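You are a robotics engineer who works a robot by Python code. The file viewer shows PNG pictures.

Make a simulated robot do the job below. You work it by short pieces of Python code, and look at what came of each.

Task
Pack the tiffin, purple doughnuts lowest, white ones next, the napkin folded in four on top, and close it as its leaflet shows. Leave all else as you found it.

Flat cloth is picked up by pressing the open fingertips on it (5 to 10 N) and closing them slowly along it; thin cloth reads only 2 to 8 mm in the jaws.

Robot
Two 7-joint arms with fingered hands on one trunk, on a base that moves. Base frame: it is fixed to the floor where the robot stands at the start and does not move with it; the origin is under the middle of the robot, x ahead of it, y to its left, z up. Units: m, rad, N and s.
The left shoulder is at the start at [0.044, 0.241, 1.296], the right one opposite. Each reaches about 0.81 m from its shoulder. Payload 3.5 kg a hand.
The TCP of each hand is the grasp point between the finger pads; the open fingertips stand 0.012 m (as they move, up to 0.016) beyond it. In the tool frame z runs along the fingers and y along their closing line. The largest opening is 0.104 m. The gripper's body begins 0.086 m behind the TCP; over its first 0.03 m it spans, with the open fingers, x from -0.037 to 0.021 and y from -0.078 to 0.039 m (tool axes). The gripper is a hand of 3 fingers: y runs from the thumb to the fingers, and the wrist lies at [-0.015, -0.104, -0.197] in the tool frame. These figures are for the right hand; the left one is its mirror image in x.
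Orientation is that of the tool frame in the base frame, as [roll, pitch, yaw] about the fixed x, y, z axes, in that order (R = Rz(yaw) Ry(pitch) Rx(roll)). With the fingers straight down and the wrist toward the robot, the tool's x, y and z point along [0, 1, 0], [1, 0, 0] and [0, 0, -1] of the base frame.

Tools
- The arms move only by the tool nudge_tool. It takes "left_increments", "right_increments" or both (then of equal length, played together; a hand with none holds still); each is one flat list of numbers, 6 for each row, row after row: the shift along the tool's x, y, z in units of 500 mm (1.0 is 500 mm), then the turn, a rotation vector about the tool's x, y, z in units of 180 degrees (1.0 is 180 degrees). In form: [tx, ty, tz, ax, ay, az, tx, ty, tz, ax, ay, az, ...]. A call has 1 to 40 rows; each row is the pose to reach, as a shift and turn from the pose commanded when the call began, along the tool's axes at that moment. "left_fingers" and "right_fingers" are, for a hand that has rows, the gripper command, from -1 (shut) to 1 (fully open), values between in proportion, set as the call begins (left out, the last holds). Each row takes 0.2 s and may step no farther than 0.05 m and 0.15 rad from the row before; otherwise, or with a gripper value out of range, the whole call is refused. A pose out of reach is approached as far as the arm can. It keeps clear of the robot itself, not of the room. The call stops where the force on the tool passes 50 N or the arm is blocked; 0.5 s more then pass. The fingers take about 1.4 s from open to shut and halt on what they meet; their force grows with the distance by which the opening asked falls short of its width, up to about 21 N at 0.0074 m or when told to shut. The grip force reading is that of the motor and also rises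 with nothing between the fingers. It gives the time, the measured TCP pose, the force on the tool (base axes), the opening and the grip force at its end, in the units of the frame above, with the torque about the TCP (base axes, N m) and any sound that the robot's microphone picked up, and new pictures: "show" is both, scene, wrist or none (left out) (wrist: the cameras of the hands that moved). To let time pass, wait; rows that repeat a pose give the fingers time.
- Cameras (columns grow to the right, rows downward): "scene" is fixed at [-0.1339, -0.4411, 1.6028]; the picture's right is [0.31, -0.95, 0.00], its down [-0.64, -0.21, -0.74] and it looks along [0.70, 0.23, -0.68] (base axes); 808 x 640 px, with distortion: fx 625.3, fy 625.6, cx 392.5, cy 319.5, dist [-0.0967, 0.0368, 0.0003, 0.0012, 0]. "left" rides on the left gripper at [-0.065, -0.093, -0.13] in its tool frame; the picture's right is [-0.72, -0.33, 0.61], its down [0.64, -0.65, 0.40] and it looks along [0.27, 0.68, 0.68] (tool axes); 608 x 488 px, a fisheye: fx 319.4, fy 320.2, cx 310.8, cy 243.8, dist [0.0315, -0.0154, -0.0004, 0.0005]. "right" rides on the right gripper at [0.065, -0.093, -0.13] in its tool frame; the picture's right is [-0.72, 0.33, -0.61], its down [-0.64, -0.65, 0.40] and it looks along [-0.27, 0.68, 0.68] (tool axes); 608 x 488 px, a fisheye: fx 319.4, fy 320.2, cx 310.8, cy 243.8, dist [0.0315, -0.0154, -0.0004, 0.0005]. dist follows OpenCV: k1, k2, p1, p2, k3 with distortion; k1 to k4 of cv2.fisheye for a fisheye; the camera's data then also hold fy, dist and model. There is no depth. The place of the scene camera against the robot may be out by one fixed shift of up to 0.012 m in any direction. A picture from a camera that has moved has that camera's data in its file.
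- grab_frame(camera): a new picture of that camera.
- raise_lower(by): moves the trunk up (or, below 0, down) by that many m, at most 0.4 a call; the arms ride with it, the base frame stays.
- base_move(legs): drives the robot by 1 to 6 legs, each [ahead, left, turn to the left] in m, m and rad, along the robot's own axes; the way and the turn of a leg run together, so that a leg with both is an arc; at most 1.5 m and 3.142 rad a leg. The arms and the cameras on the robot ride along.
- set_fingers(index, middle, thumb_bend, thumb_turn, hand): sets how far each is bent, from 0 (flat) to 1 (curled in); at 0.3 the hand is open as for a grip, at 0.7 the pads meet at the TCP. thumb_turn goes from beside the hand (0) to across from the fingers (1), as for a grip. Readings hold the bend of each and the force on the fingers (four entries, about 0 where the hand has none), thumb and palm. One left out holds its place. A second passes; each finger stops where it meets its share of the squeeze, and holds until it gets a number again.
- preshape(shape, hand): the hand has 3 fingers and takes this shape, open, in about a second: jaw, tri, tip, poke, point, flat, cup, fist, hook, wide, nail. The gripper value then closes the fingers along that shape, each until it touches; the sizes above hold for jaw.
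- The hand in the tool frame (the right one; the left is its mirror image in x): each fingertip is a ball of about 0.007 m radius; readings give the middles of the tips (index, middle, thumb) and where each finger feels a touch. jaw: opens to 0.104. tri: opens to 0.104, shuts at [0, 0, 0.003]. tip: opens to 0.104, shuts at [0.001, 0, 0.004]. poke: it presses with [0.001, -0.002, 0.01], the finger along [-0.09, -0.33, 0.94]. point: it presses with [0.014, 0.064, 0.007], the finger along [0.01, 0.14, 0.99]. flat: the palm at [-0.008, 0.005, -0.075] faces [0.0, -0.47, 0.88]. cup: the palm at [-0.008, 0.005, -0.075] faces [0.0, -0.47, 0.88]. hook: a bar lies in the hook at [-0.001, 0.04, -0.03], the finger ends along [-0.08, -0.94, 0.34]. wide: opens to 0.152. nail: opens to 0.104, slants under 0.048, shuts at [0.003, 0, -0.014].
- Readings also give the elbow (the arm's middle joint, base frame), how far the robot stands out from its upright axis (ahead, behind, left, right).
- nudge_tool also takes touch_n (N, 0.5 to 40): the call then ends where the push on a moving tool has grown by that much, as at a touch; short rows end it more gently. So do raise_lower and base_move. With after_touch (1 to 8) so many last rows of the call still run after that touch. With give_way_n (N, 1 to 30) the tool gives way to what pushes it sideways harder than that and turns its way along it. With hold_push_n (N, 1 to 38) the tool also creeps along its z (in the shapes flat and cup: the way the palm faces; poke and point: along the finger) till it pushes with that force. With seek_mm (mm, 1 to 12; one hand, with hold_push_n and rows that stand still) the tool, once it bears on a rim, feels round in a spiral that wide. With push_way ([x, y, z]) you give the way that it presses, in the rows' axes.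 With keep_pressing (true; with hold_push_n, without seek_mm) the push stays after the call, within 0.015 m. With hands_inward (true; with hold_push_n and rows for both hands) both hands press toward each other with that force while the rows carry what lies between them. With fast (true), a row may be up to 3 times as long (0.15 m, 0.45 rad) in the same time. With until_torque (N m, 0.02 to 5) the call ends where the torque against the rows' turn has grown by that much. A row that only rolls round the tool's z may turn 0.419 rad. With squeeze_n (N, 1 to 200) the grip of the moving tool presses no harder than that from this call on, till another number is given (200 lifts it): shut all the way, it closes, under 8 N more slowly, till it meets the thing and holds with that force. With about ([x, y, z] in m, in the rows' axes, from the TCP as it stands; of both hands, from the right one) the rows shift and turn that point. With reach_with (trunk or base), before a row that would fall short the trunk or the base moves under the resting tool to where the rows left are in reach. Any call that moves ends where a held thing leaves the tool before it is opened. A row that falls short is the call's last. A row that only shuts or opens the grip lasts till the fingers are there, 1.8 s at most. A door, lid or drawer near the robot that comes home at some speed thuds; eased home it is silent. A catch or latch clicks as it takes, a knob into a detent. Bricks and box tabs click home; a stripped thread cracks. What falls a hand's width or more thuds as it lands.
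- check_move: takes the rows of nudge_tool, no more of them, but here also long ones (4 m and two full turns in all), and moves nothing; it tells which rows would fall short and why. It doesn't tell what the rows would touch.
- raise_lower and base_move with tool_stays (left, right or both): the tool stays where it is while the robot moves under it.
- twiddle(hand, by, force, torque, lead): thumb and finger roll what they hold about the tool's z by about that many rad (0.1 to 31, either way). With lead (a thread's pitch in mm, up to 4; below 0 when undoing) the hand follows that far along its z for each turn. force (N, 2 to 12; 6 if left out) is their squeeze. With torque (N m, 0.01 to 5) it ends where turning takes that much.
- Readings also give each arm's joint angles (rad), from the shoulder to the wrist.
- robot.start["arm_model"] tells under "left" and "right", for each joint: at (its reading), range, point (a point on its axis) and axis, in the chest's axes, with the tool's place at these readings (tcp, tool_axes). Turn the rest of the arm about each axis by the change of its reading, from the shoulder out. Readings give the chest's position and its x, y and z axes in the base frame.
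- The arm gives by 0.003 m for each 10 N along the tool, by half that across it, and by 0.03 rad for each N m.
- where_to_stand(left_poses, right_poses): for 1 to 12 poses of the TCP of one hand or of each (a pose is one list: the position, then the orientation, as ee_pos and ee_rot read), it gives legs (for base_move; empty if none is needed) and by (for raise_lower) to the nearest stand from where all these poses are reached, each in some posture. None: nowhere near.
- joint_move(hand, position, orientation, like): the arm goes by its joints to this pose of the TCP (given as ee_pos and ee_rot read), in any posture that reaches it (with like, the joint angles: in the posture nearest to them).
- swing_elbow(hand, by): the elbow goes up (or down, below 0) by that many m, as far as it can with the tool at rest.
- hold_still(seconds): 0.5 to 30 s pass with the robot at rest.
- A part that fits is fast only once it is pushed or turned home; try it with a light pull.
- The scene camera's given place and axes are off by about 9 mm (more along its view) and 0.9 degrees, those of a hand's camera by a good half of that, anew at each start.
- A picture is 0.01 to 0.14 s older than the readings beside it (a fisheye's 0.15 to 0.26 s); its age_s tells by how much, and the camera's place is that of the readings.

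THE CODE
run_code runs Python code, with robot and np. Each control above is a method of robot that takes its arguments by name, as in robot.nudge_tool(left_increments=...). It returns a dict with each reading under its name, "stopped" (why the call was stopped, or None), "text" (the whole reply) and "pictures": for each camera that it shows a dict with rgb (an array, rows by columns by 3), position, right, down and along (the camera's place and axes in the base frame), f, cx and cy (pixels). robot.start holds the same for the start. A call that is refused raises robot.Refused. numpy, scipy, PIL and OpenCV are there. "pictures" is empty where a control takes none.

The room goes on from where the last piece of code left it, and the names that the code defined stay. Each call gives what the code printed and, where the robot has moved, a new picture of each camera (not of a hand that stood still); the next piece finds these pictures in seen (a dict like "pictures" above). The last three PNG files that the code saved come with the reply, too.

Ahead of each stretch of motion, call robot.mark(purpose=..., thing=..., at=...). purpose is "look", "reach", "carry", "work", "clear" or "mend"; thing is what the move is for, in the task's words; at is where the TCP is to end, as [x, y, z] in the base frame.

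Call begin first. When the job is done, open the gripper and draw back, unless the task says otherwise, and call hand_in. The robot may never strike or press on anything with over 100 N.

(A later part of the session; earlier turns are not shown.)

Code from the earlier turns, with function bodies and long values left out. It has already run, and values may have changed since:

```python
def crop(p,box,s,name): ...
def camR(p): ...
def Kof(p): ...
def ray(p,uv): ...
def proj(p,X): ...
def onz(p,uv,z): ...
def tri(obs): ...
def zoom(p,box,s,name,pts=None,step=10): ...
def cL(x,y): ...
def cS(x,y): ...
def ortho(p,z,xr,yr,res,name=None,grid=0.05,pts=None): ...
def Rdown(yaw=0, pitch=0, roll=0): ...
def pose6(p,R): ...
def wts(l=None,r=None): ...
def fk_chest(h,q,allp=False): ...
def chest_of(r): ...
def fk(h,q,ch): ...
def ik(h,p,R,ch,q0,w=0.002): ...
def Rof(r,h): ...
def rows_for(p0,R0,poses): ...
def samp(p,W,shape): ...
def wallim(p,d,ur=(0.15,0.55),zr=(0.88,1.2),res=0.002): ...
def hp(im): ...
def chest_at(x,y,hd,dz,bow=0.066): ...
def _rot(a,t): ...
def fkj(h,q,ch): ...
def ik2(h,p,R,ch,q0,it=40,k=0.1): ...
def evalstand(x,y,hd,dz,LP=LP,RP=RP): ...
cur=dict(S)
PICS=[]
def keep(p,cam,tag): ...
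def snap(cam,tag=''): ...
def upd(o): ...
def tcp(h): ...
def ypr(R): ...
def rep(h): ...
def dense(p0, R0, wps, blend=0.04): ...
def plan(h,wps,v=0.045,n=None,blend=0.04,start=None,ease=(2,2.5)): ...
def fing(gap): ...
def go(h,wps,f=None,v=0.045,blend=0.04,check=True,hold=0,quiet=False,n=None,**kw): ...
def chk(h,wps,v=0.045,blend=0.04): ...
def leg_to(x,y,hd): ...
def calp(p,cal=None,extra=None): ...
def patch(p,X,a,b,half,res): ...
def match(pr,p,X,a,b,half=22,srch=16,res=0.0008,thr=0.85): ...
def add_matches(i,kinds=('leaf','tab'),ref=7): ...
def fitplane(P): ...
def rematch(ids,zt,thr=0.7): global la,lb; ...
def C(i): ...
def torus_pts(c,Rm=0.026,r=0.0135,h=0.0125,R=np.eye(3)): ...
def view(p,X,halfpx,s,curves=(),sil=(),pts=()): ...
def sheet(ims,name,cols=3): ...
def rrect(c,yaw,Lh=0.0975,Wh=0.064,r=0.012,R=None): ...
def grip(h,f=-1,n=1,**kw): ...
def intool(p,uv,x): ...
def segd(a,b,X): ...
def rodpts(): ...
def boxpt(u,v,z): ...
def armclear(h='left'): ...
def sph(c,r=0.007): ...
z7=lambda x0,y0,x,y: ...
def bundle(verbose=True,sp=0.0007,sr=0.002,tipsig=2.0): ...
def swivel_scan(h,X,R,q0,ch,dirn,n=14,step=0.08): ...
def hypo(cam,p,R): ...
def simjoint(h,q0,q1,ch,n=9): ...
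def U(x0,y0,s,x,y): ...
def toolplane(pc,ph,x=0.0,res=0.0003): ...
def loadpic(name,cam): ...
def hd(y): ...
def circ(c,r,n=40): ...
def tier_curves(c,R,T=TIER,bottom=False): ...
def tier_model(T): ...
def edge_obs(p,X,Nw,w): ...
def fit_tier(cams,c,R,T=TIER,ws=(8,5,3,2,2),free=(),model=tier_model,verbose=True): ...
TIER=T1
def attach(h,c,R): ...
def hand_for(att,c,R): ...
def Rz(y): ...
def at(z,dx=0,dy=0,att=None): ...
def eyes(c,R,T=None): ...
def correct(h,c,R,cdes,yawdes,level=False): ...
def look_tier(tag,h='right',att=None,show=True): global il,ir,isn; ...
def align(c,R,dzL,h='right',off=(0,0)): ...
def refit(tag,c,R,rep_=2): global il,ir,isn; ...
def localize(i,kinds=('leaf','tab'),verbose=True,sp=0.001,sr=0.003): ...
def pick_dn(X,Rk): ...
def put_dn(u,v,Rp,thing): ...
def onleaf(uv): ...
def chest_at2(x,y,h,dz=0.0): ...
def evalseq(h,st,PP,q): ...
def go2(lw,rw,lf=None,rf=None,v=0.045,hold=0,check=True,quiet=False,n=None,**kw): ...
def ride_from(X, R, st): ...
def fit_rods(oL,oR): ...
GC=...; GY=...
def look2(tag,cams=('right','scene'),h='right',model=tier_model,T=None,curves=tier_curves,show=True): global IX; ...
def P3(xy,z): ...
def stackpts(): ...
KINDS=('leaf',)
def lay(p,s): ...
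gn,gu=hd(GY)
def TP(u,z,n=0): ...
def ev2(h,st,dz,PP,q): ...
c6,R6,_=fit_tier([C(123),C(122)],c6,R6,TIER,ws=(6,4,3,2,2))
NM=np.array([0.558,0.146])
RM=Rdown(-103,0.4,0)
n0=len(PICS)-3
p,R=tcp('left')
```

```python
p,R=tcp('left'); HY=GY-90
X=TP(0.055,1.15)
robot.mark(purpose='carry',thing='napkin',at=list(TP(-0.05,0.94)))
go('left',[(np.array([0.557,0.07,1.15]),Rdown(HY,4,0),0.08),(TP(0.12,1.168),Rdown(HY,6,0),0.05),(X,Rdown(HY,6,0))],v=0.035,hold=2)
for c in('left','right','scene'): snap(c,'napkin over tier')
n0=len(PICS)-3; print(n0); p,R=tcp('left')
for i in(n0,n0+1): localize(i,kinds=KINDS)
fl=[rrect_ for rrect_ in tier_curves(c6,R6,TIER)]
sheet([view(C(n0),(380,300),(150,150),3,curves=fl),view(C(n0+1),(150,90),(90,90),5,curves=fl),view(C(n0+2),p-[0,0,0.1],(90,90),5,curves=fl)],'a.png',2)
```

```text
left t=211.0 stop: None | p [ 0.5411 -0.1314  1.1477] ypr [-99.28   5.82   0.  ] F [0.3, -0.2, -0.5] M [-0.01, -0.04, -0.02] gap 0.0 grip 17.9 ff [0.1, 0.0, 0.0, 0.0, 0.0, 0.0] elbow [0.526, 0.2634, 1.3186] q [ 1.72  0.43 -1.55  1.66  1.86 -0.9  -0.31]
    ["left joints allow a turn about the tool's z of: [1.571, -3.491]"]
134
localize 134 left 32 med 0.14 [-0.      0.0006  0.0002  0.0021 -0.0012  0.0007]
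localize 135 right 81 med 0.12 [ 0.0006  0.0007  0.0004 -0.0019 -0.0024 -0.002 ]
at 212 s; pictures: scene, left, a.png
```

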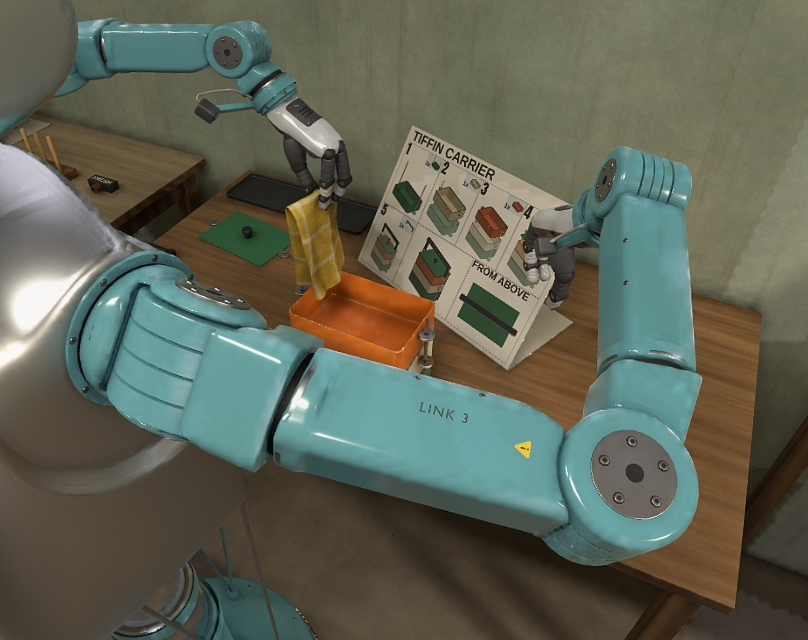

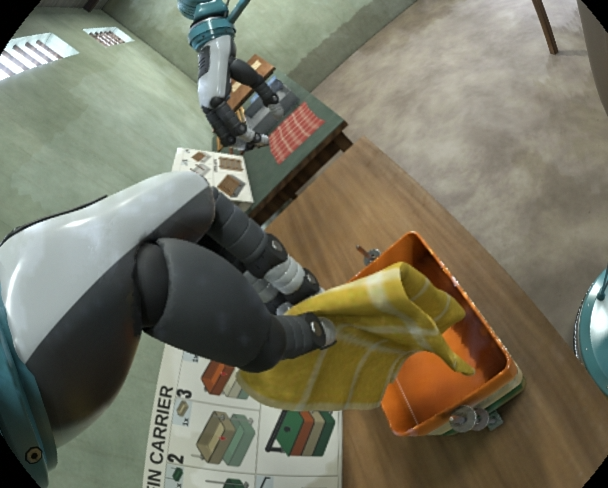

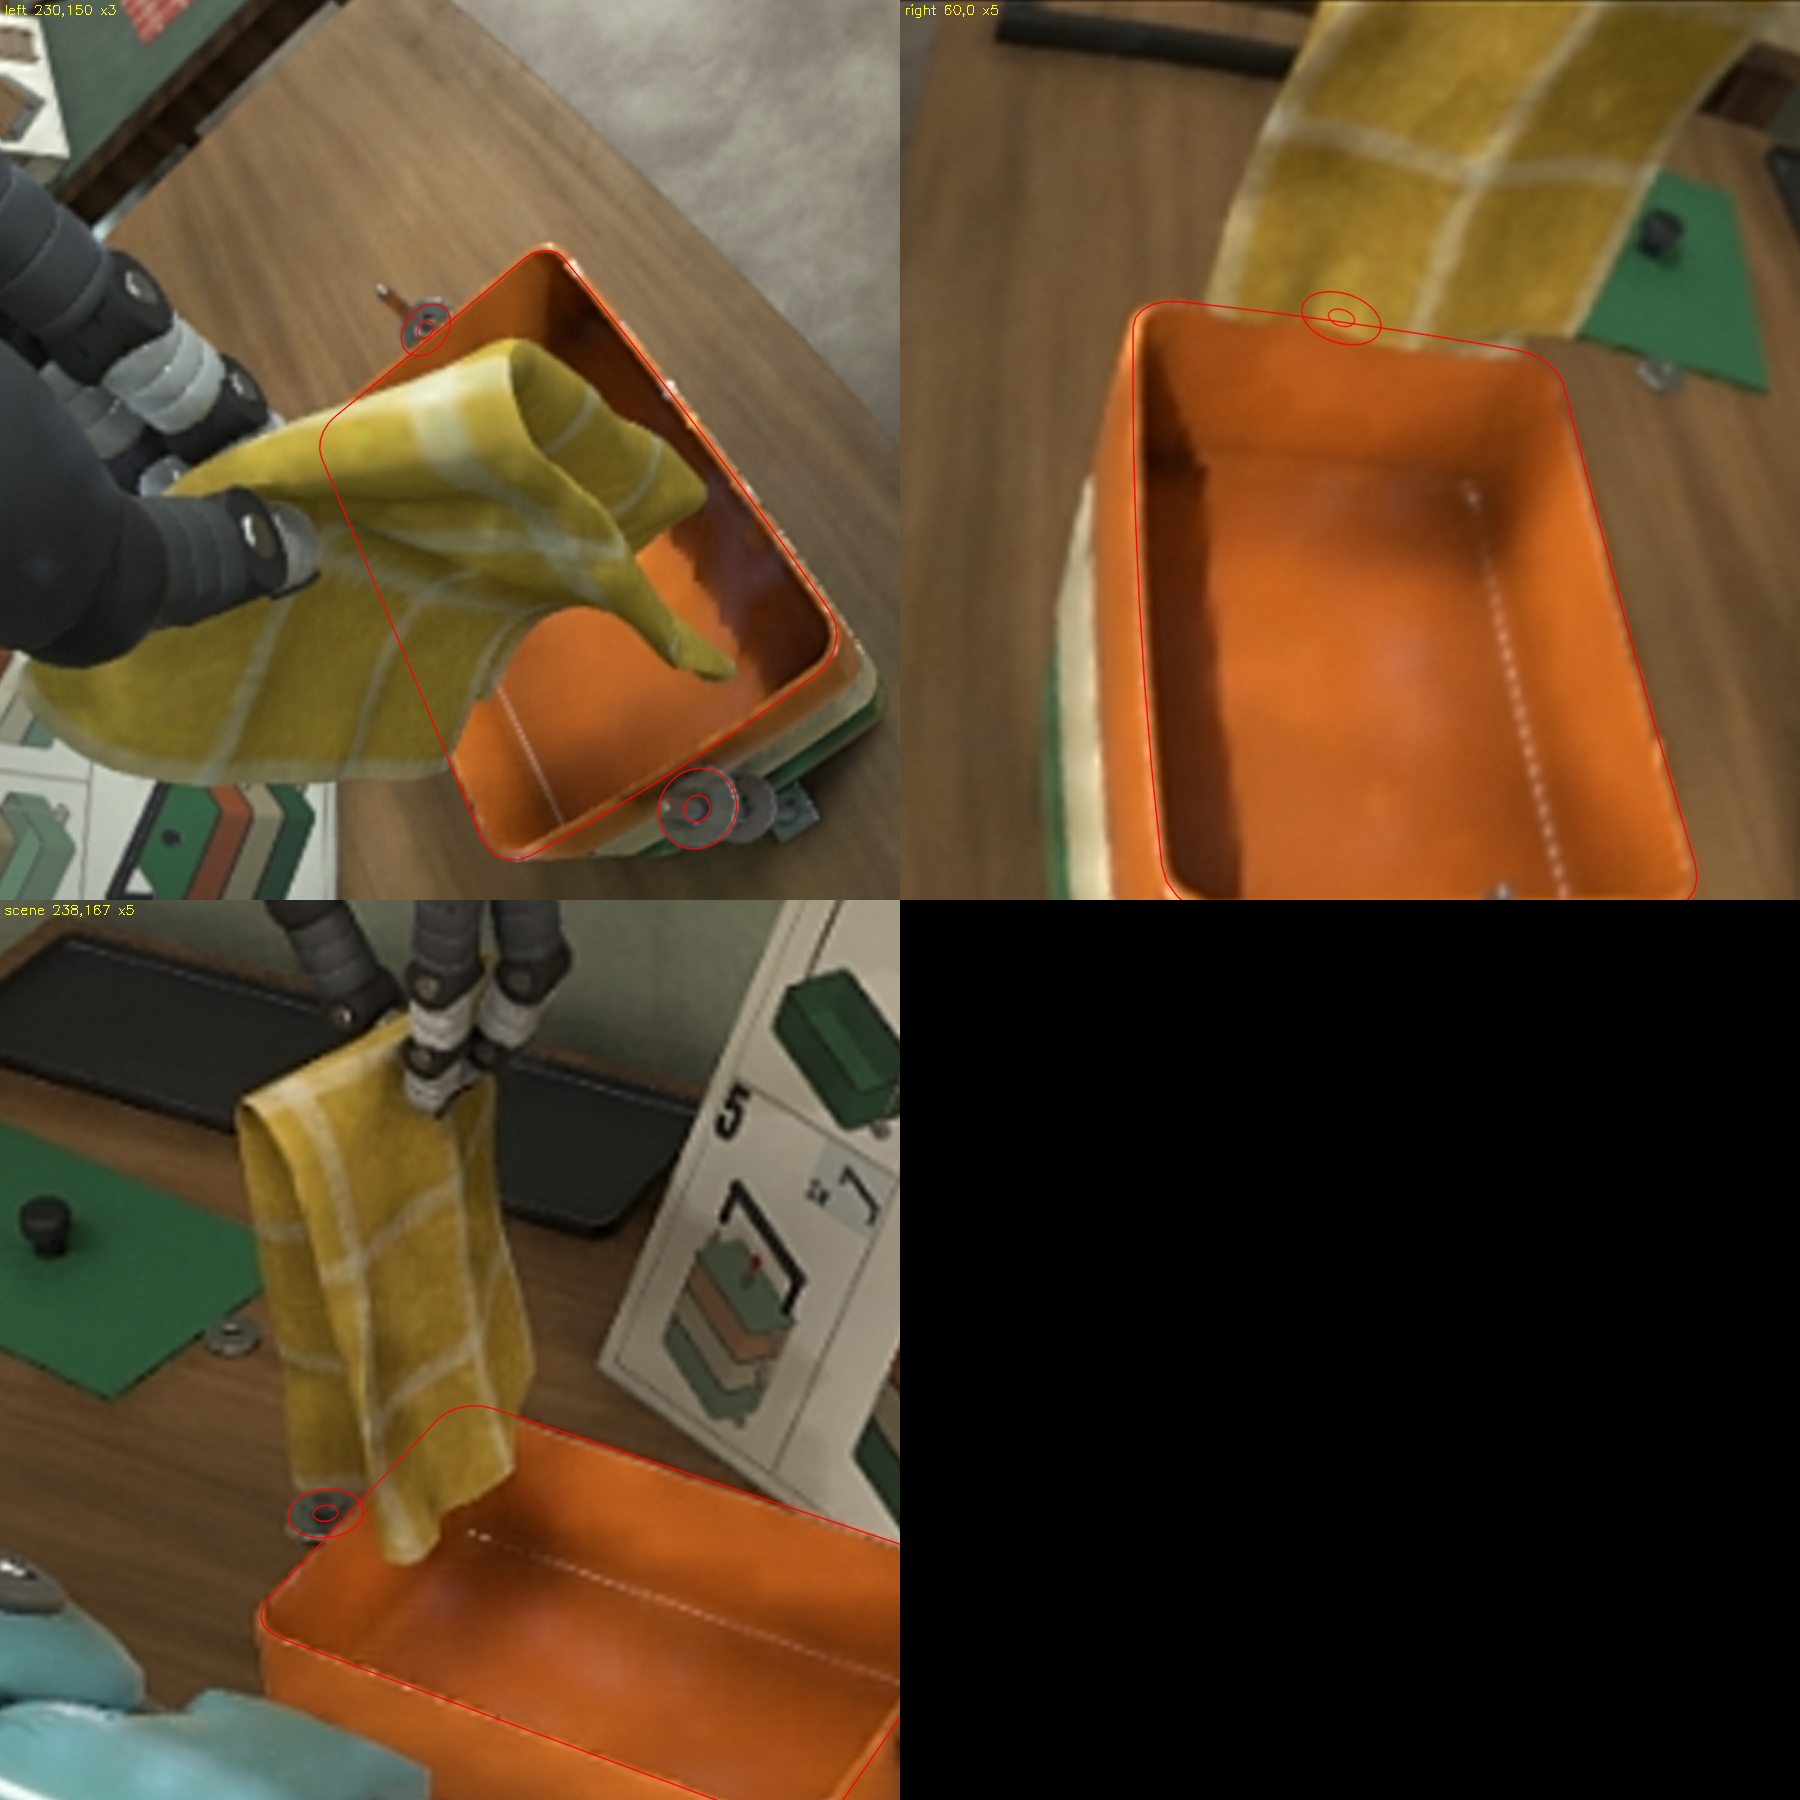

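```python
L_,R_,S_=C(134),C(135),C(136); p,R=tcp('left')
def rel(X): d=X-np.r_[GC[:2],0]; return np.array([d@gu,d@gn,d[2]]).round(4)
print('tcp',rel(p))
for nm,obs in dict(fnear=[(L_,U(230,150,3,700,493)),(S_,U(238,167,5,410,655)),(R_,U(60,0,5,315,310))],tnear=[(L_,U(230,150,3,728,672)),(S_,U(238,167,5,297,585))],ffar=[(R_,U(60,0,5,678,335)),(S_,U(238,167,5,532,485))],topnear=[(L_,U(230,150,3,515,345)),(S_,U(238,167,5,240,202))],fmid=[(R_,U(60,0,5,520,345)),(S_,U(238,167,5,510,575))]).items():
    X=tri(obs); X=X[0] if isinstance(X,tuple) else X; print(nm,rel(X),[(proj(a,X[None])[0]-b).round(1) for a,b in obs])
print('tfar',rel(onz(L_,U(230,150,3,450,760),1.01)), 'topfar',rel(onz(L_,U(230,150,3,22,690),1.15)))
```

```text
tcp [0.0569 0.0003 1.1477]
fnear [ 0.0437 -0.0523  1.0118] [array([-2.5, -0.4]), array([-1.4,  0.9]), array([ 0.3, -0.1])]
tnear [ 0.0917 -0.0349  1.01  ] [array([1.3, 0.1]), array([ 0.6, -0.3])]
ffar [0.0564 0.044  1.0095] [array([-1.6,  1.4]), array([-0. , -1.7])]
topnear [ 0.0799 -0.0544  1.1608] [array([2.8, 0.1]), array([ 0.6, -0.5])]
fmid [ 0.0364 -0.0031  1.0132] [array([-1. ,  1.1]), array([-0.1, -1.1])]
tfar [0.0692 0.0466 1.01  ] topfar [0.0661 0.0613 1.15  ]
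at 212 s; pictures: none, as the robot has not moved
```

```python
Rh=Rdown(HY,5,0); dn=0.002
w=[(TP(0.048,1.115,dn),Rh,0.015),(TP(0.049,1.095,dn),Rh,0.012),(TP(0.070,1.063,dn),Rh,0.01),(TP(0.04,1.044,dn),Rh,0.015),(TP(0.005,1.014,dn),Rh)]
go('left',w,v=0.014)
def look3(tag,X,kinds=None,s=1):
    for c in('left','right','scene'): snap(c,tag)
    n0=len(PICS)-3; print(n0)
    for i in(n0,n0+1): localize(i,kinds=KINDS)
    sheet([view(C(n0),(380,300),(190,190),2.36),view(C(n0+1),X,(90,90),5),view(C(n0+2),X,(90,90),5)],'a.png',2); return n0
n0=look3('napkin laying',TP(0,0.97))
```

```text
left t=216.4 stop: None | p [ 0.5325 -0.1859  1.0146] ypr [-99.4    5.08   0.06] F [0.1, 0.7, -0.1] M [0.01, -0.01, 0.0] gap 0.0 grip 18.2 ff [0.1, 0.0, 0.1, 0.0, 0.1, 0.0] elbow [0.5228, 0.2059, 1.2509] q [ 1.5   0.23 -1.69  1.47  1.68 -0.7  -0.35]
    ["left joints allow a turn about the tool's z of: [1.047, -0.175]"]
137
localize 137 left 26 med 0.16 [-0.0006  0.0011 -0.0002  0.0013  0.0004  0.0022]
localize 138 right 82 med 0.12 [ 0.0005  0.0006  0.0004 -0.002  -0.0023 -0.0022]
at 217 s; pictures: scene, left, a.png
```

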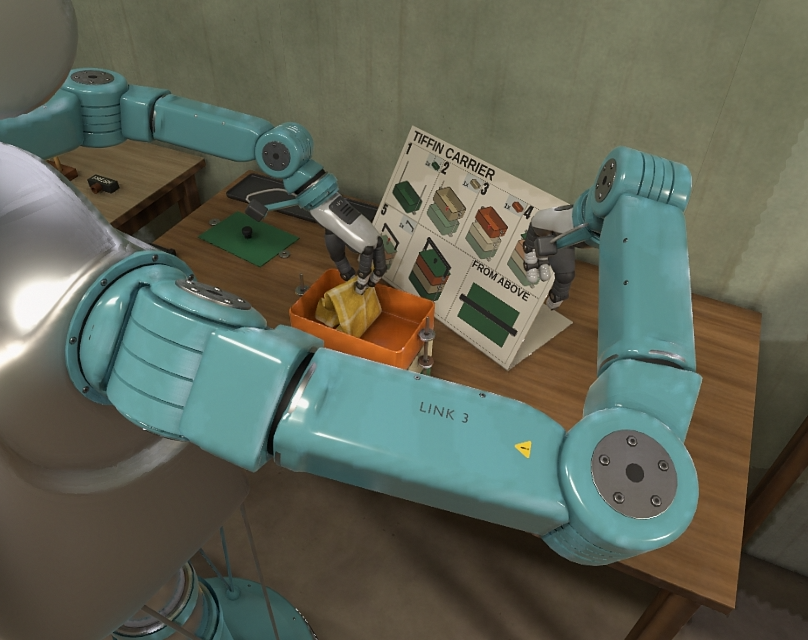

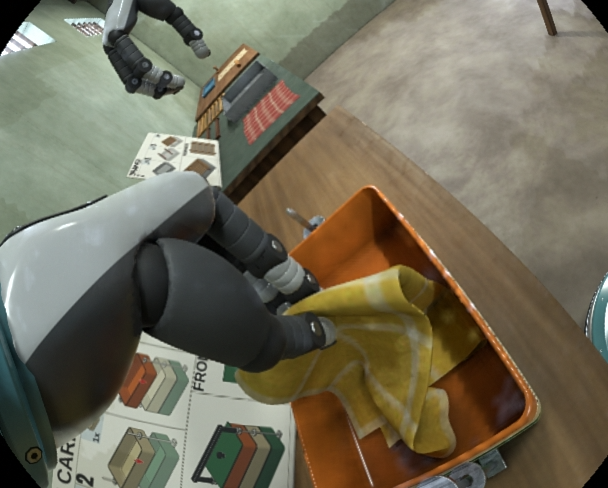

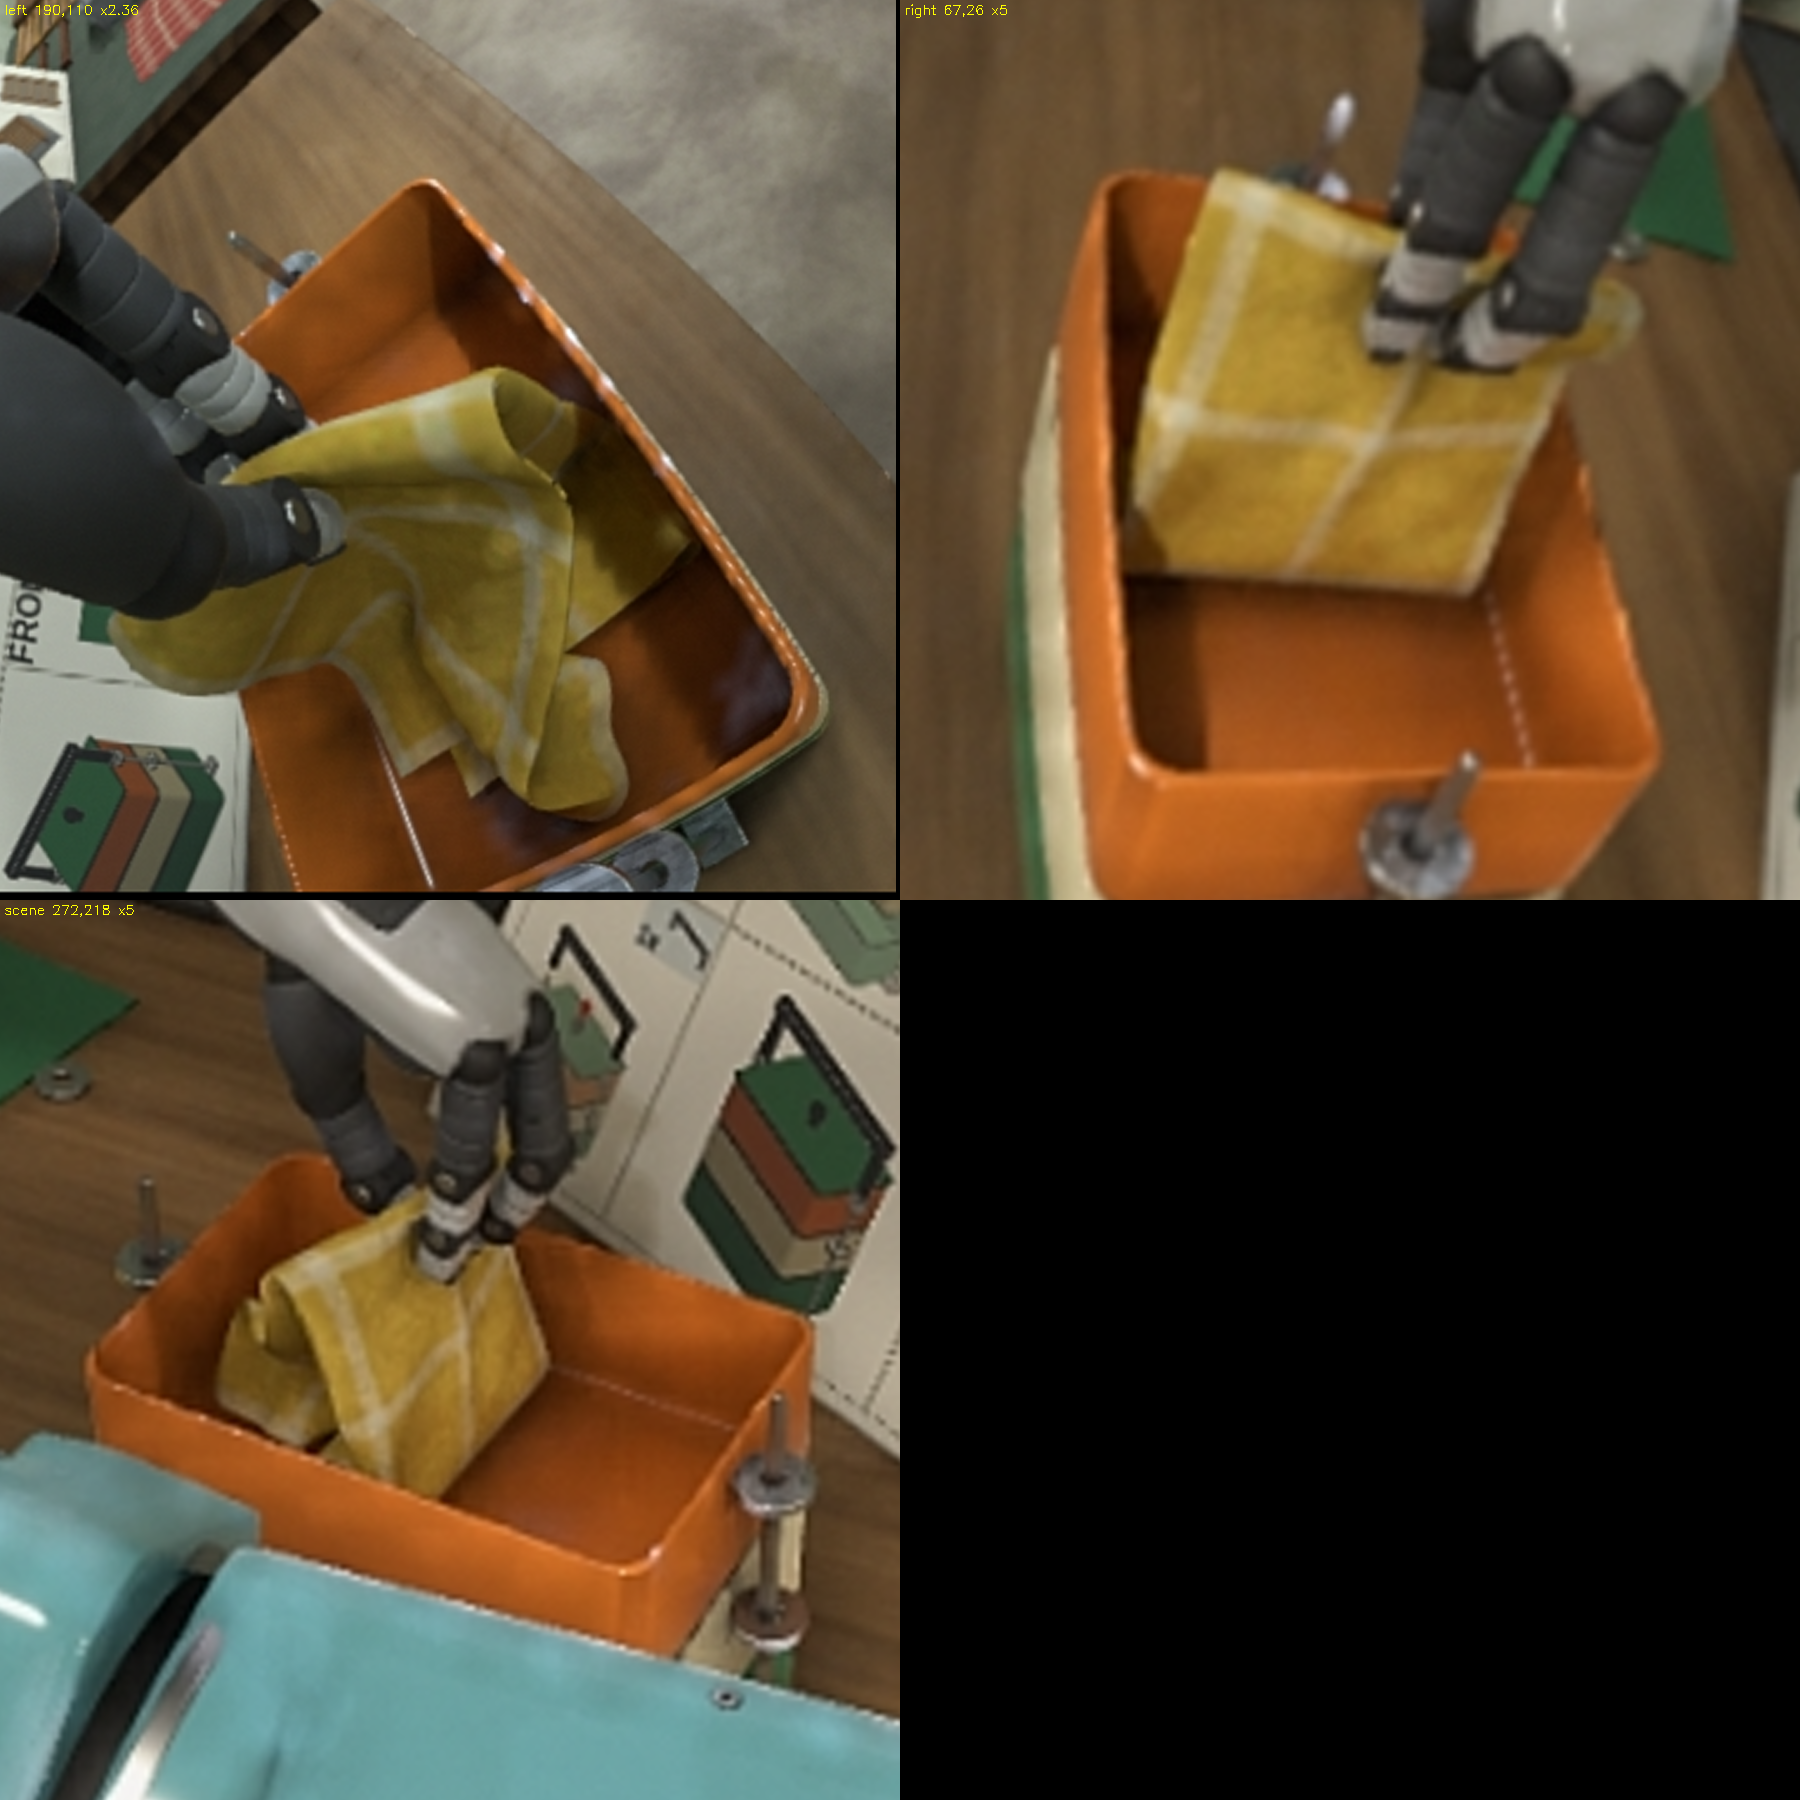

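```python
Rh=Rdown(HY,8,0)
go('left',[(TP(-0.035,1.006,dn),Rh,0.015),(TP(-0.07,0.99,dn),Rh)],v=0.014)
n0=look3('napkin laying2',TP(0,0.96))
```

```text
left t=218.6 stop: None | p [ 0.5218 -0.2552  0.9914] ypr [-98.95   8.11  -0.29] F [-0.3, 0.5, -0.3] M [0.0, -0.02, -0.01] gap 0.0 grip 17.9 ff [0.0, 0.0, 0.0, 0.0, 0.0, 0.0] elbow [0.5002, 0.1434, 1.2209] q [ 1.4   0.01 -1.65  1.2   1.68 -0.66 -0.43]
    ["left joints allow a turn about the tool's z of: [0.698, 0.0]"]
140
localize 140 left 22 med 0.11 [ 0.0001  0.0013  0.0002  0.001  -0.001   0.0027]
localize 141 right 82 med 0.13 [ 0.0005  0.0005  0.0004 -0.002  -0.0022 -0.0021]
at 219 s; pictures: scene, left, a.png
```

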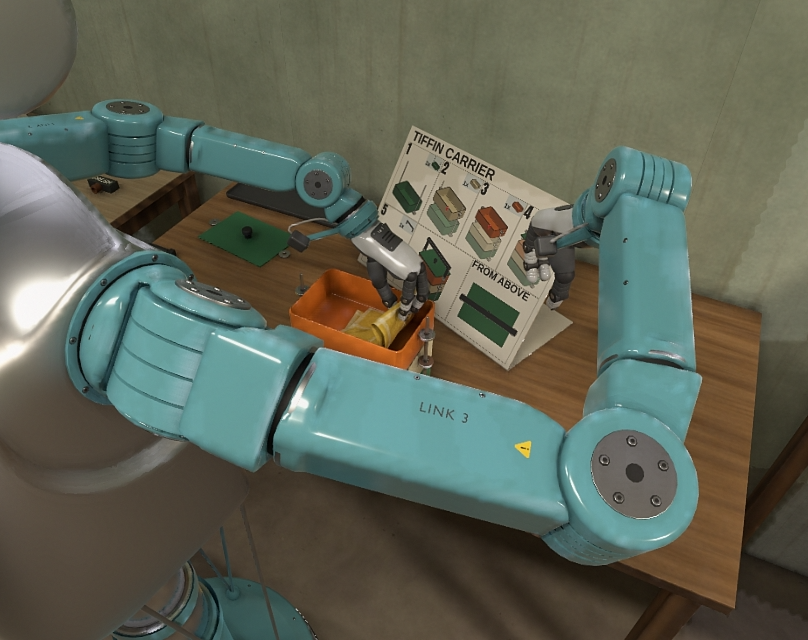

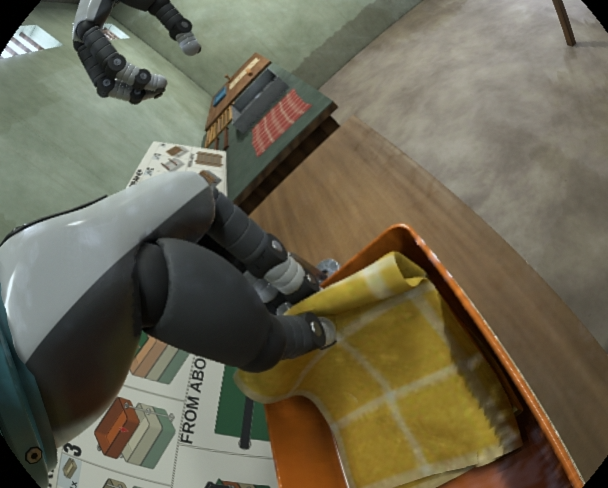

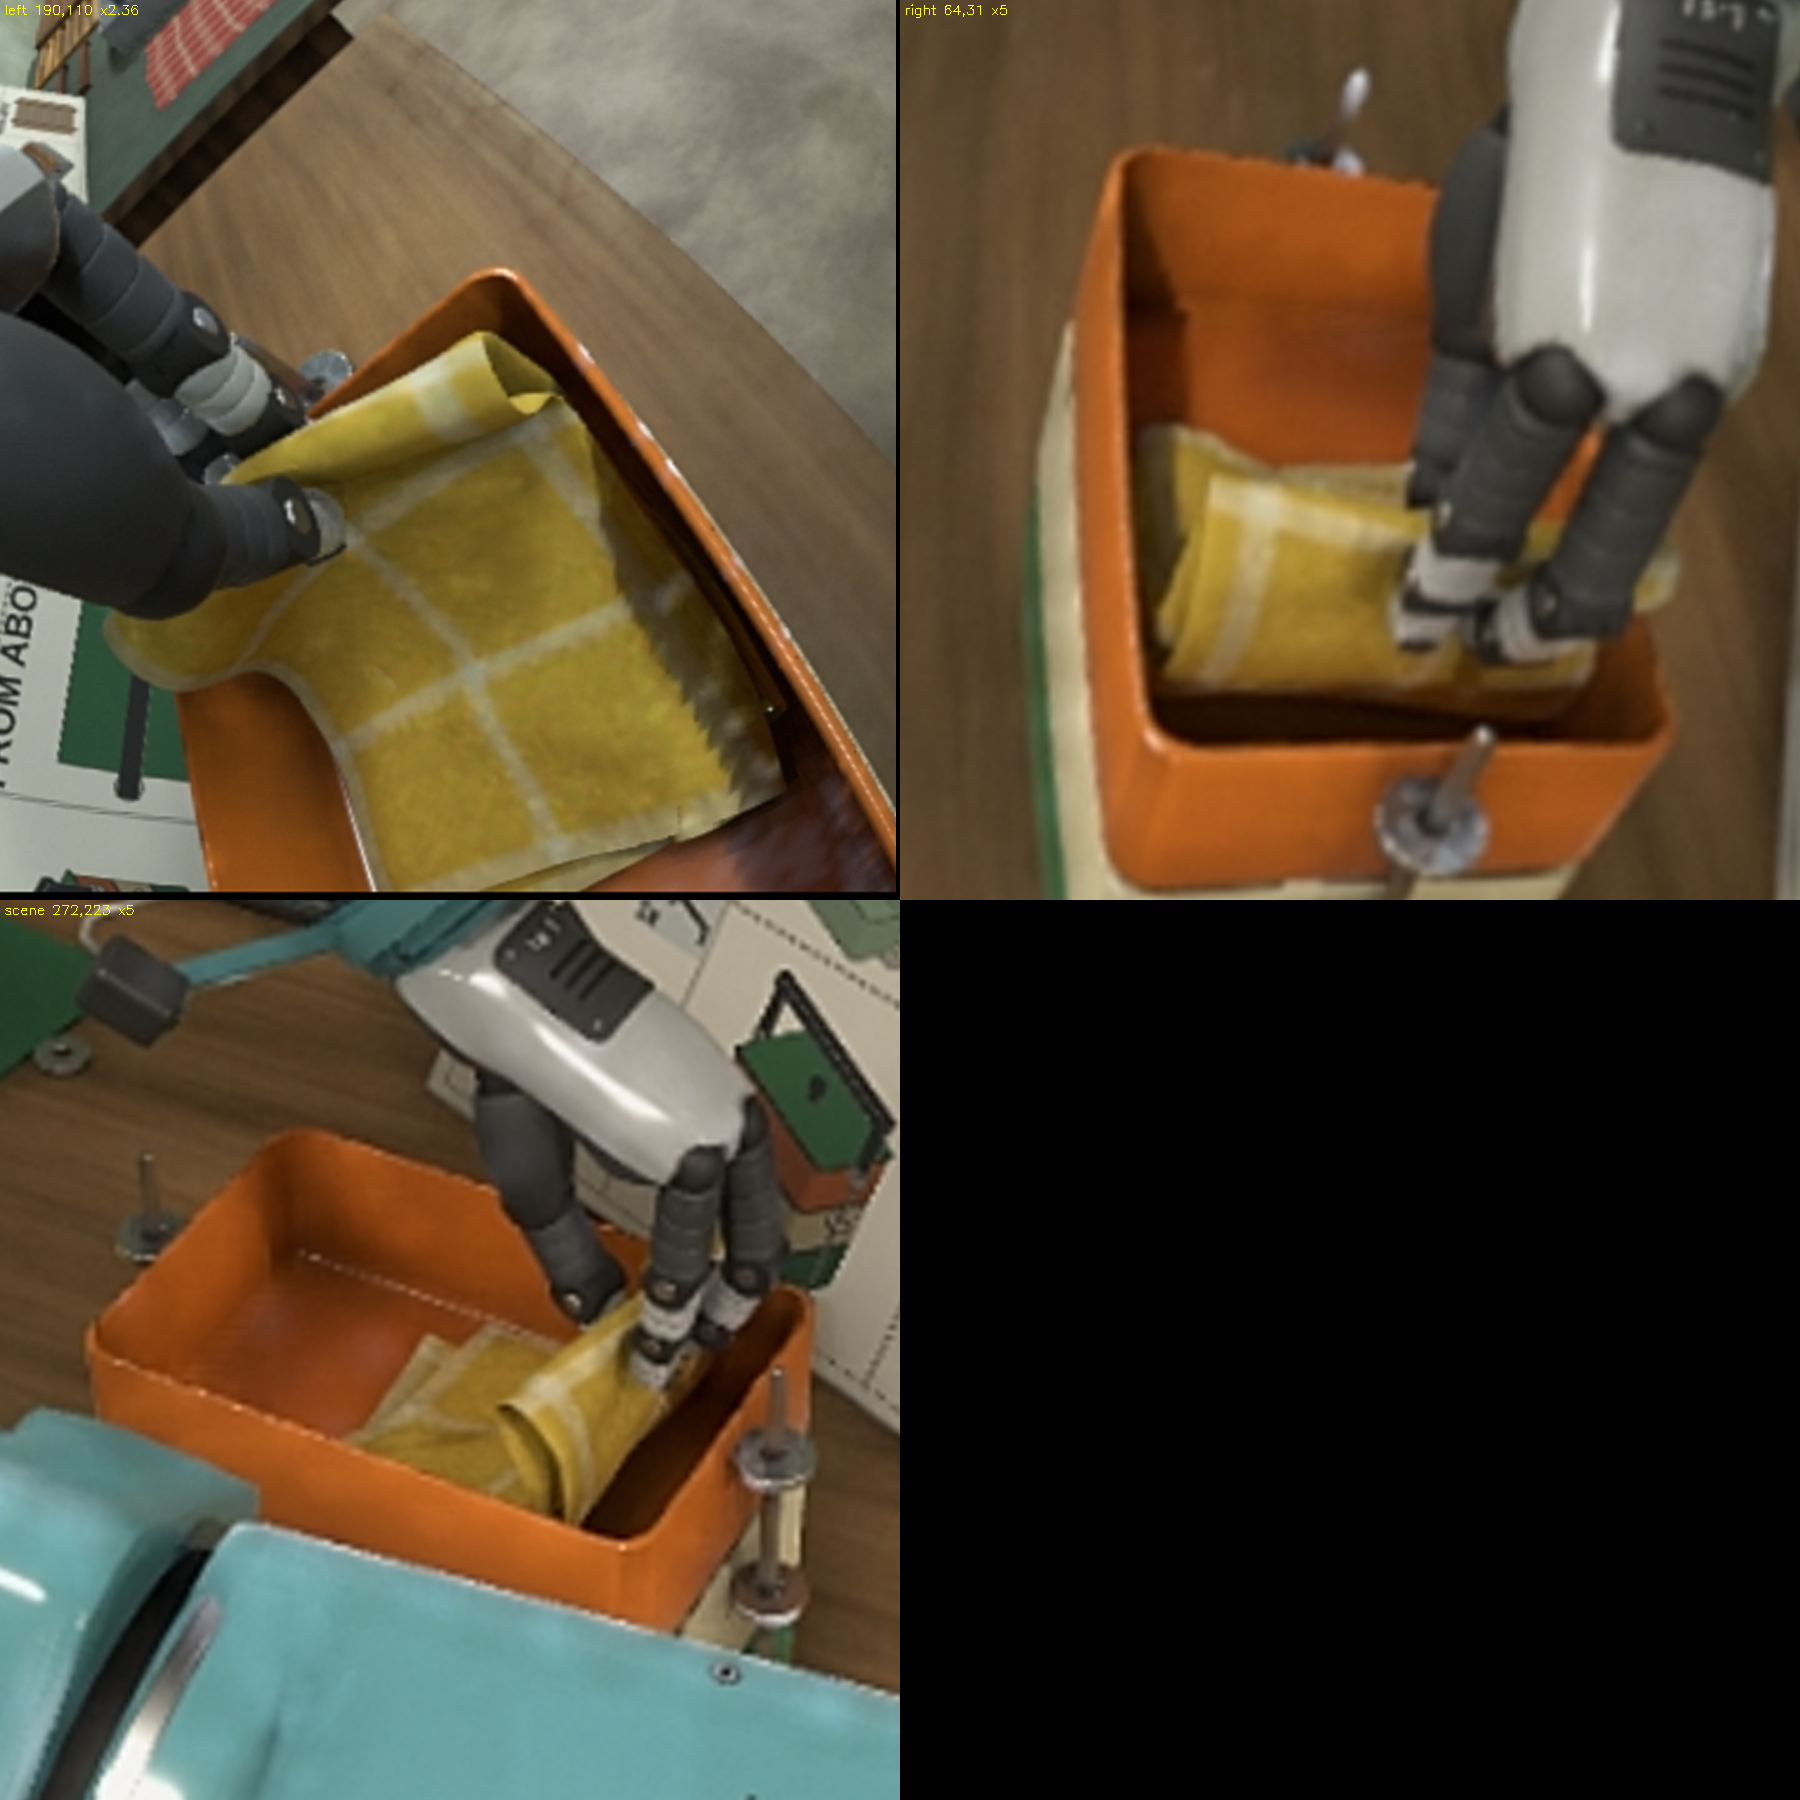

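```python
p,R=tcp('left'); S_=C(142); L_=C(140); R_=C(141)
def tp_(pic,uv,x):
    o=R.T@(pic['position']-p); d=R.T@ray(pic,uv); return (o+d*(x-o[0])/d[0]).round(4)
for nm,(a,b),x in[('dip pin',(648,450),-0.013),('pip pin',(665,388),-0.014),('mid pip pin',(738,378),0.004),('idx knuckle top',(700,265),-0.01),('mid pip outer',(775,385),0.011),('mid prox outer',(785,340),0.011),('thumb pin',(575,402),-0.009),('thumb outer',(478,230),0.0)]:
    print(nm,tp_(S_,U(272,223,5,a,b),x))
print('ends',[rel(onz(S_,U(272,223,5,a,b),0.92)) for a,b in[(428,437),(490,428),(352,538)]],[rel(onz(L_,U(190,110,2.36,a,b),0.922)) for a,b in[(785,792),(680,838),(780,712)]])
sheet([view(S_,p,(45,45),10,pts=[p])],'a.png',1)
```

```text
dip pin [-0.013   0.0054 -0.0077]
pip pin [-0.014   0.0145 -0.0334]
mid pip pin [ 0.004   0.0286 -0.0273]
idx knuckle top [-0.01    0.0285 -0.0766]
mid pip outer [ 0.011   0.0366 -0.0215]
mid prox outer [ 0.011   0.0414 -0.0389]
thumb pin [-0.009  -0.0197 -0.0164]
thumb outer [ 0.     -0.0495 -0.0659]
ends [array([0.0336, 0.0403, 0.92  ]), array([0.0175, 0.0537, 0.92  ]), array([ 0.0313, -0.0133,  0.92  ])] [array([ 0.0323, -0.0476,  0.922 ]), array([ 0.0291, -0.0232,  0.922 ]), array([ 0.0163, -0.0549,  0.922 ])]
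at 219 s; pictures: a.png
```

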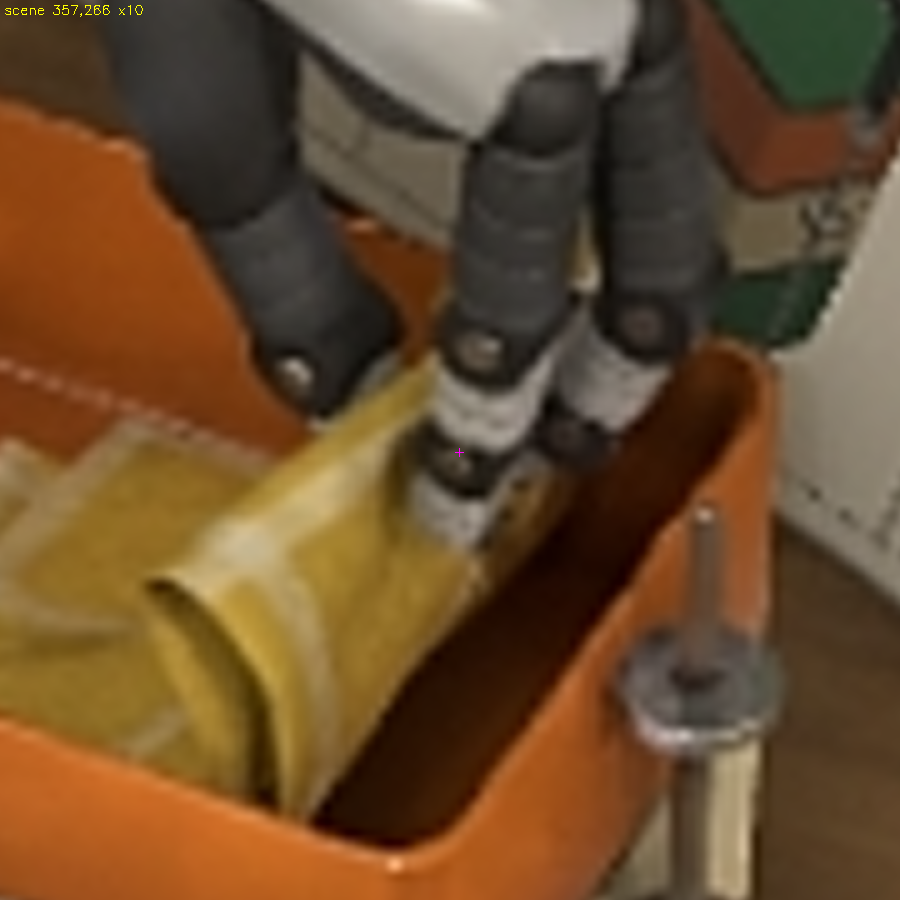

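```python
Rh=Rdown(HY,8,0)
go('left',[(TP(-0.067,0.968,dn),Rh,0.01),(TP(-0.055,0.947,dn),Rh)],v=0.008,touch_n=3)
n0=look3('napkin laying3',TP(0,0.95))
```

```text
left t=221.6 stop: None | p [ 0.5269 -0.2411  0.9455] ypr [-99.08   7.88   0.23] F [0.6, 0.1, 0.1] M [-0.02, 0.0, -0.01] gap 0.0 grip 17.8 ff [0.1, 0.0, 0.0, 0.1, 0.0, 0.1] elbow [0.4975, 0.1477, 1.1977] q [ 1.32  0.03 -1.68  1.16  1.69 -0.61 -0.52]
    ["left joints allow a turn about the tool's z of: [0.524, 0.0]"]
143
localize 143 left 11 med 0.21 [-0.0001  0.0012 -0.0004  0.0011  0.0003  0.0022]
localize 144 right 80 med 0.13 [ 0.0005  0.0006  0.0003 -0.0018 -0.0021 -0.0021]
at 222 s; pictures: scene, left, a.png
```

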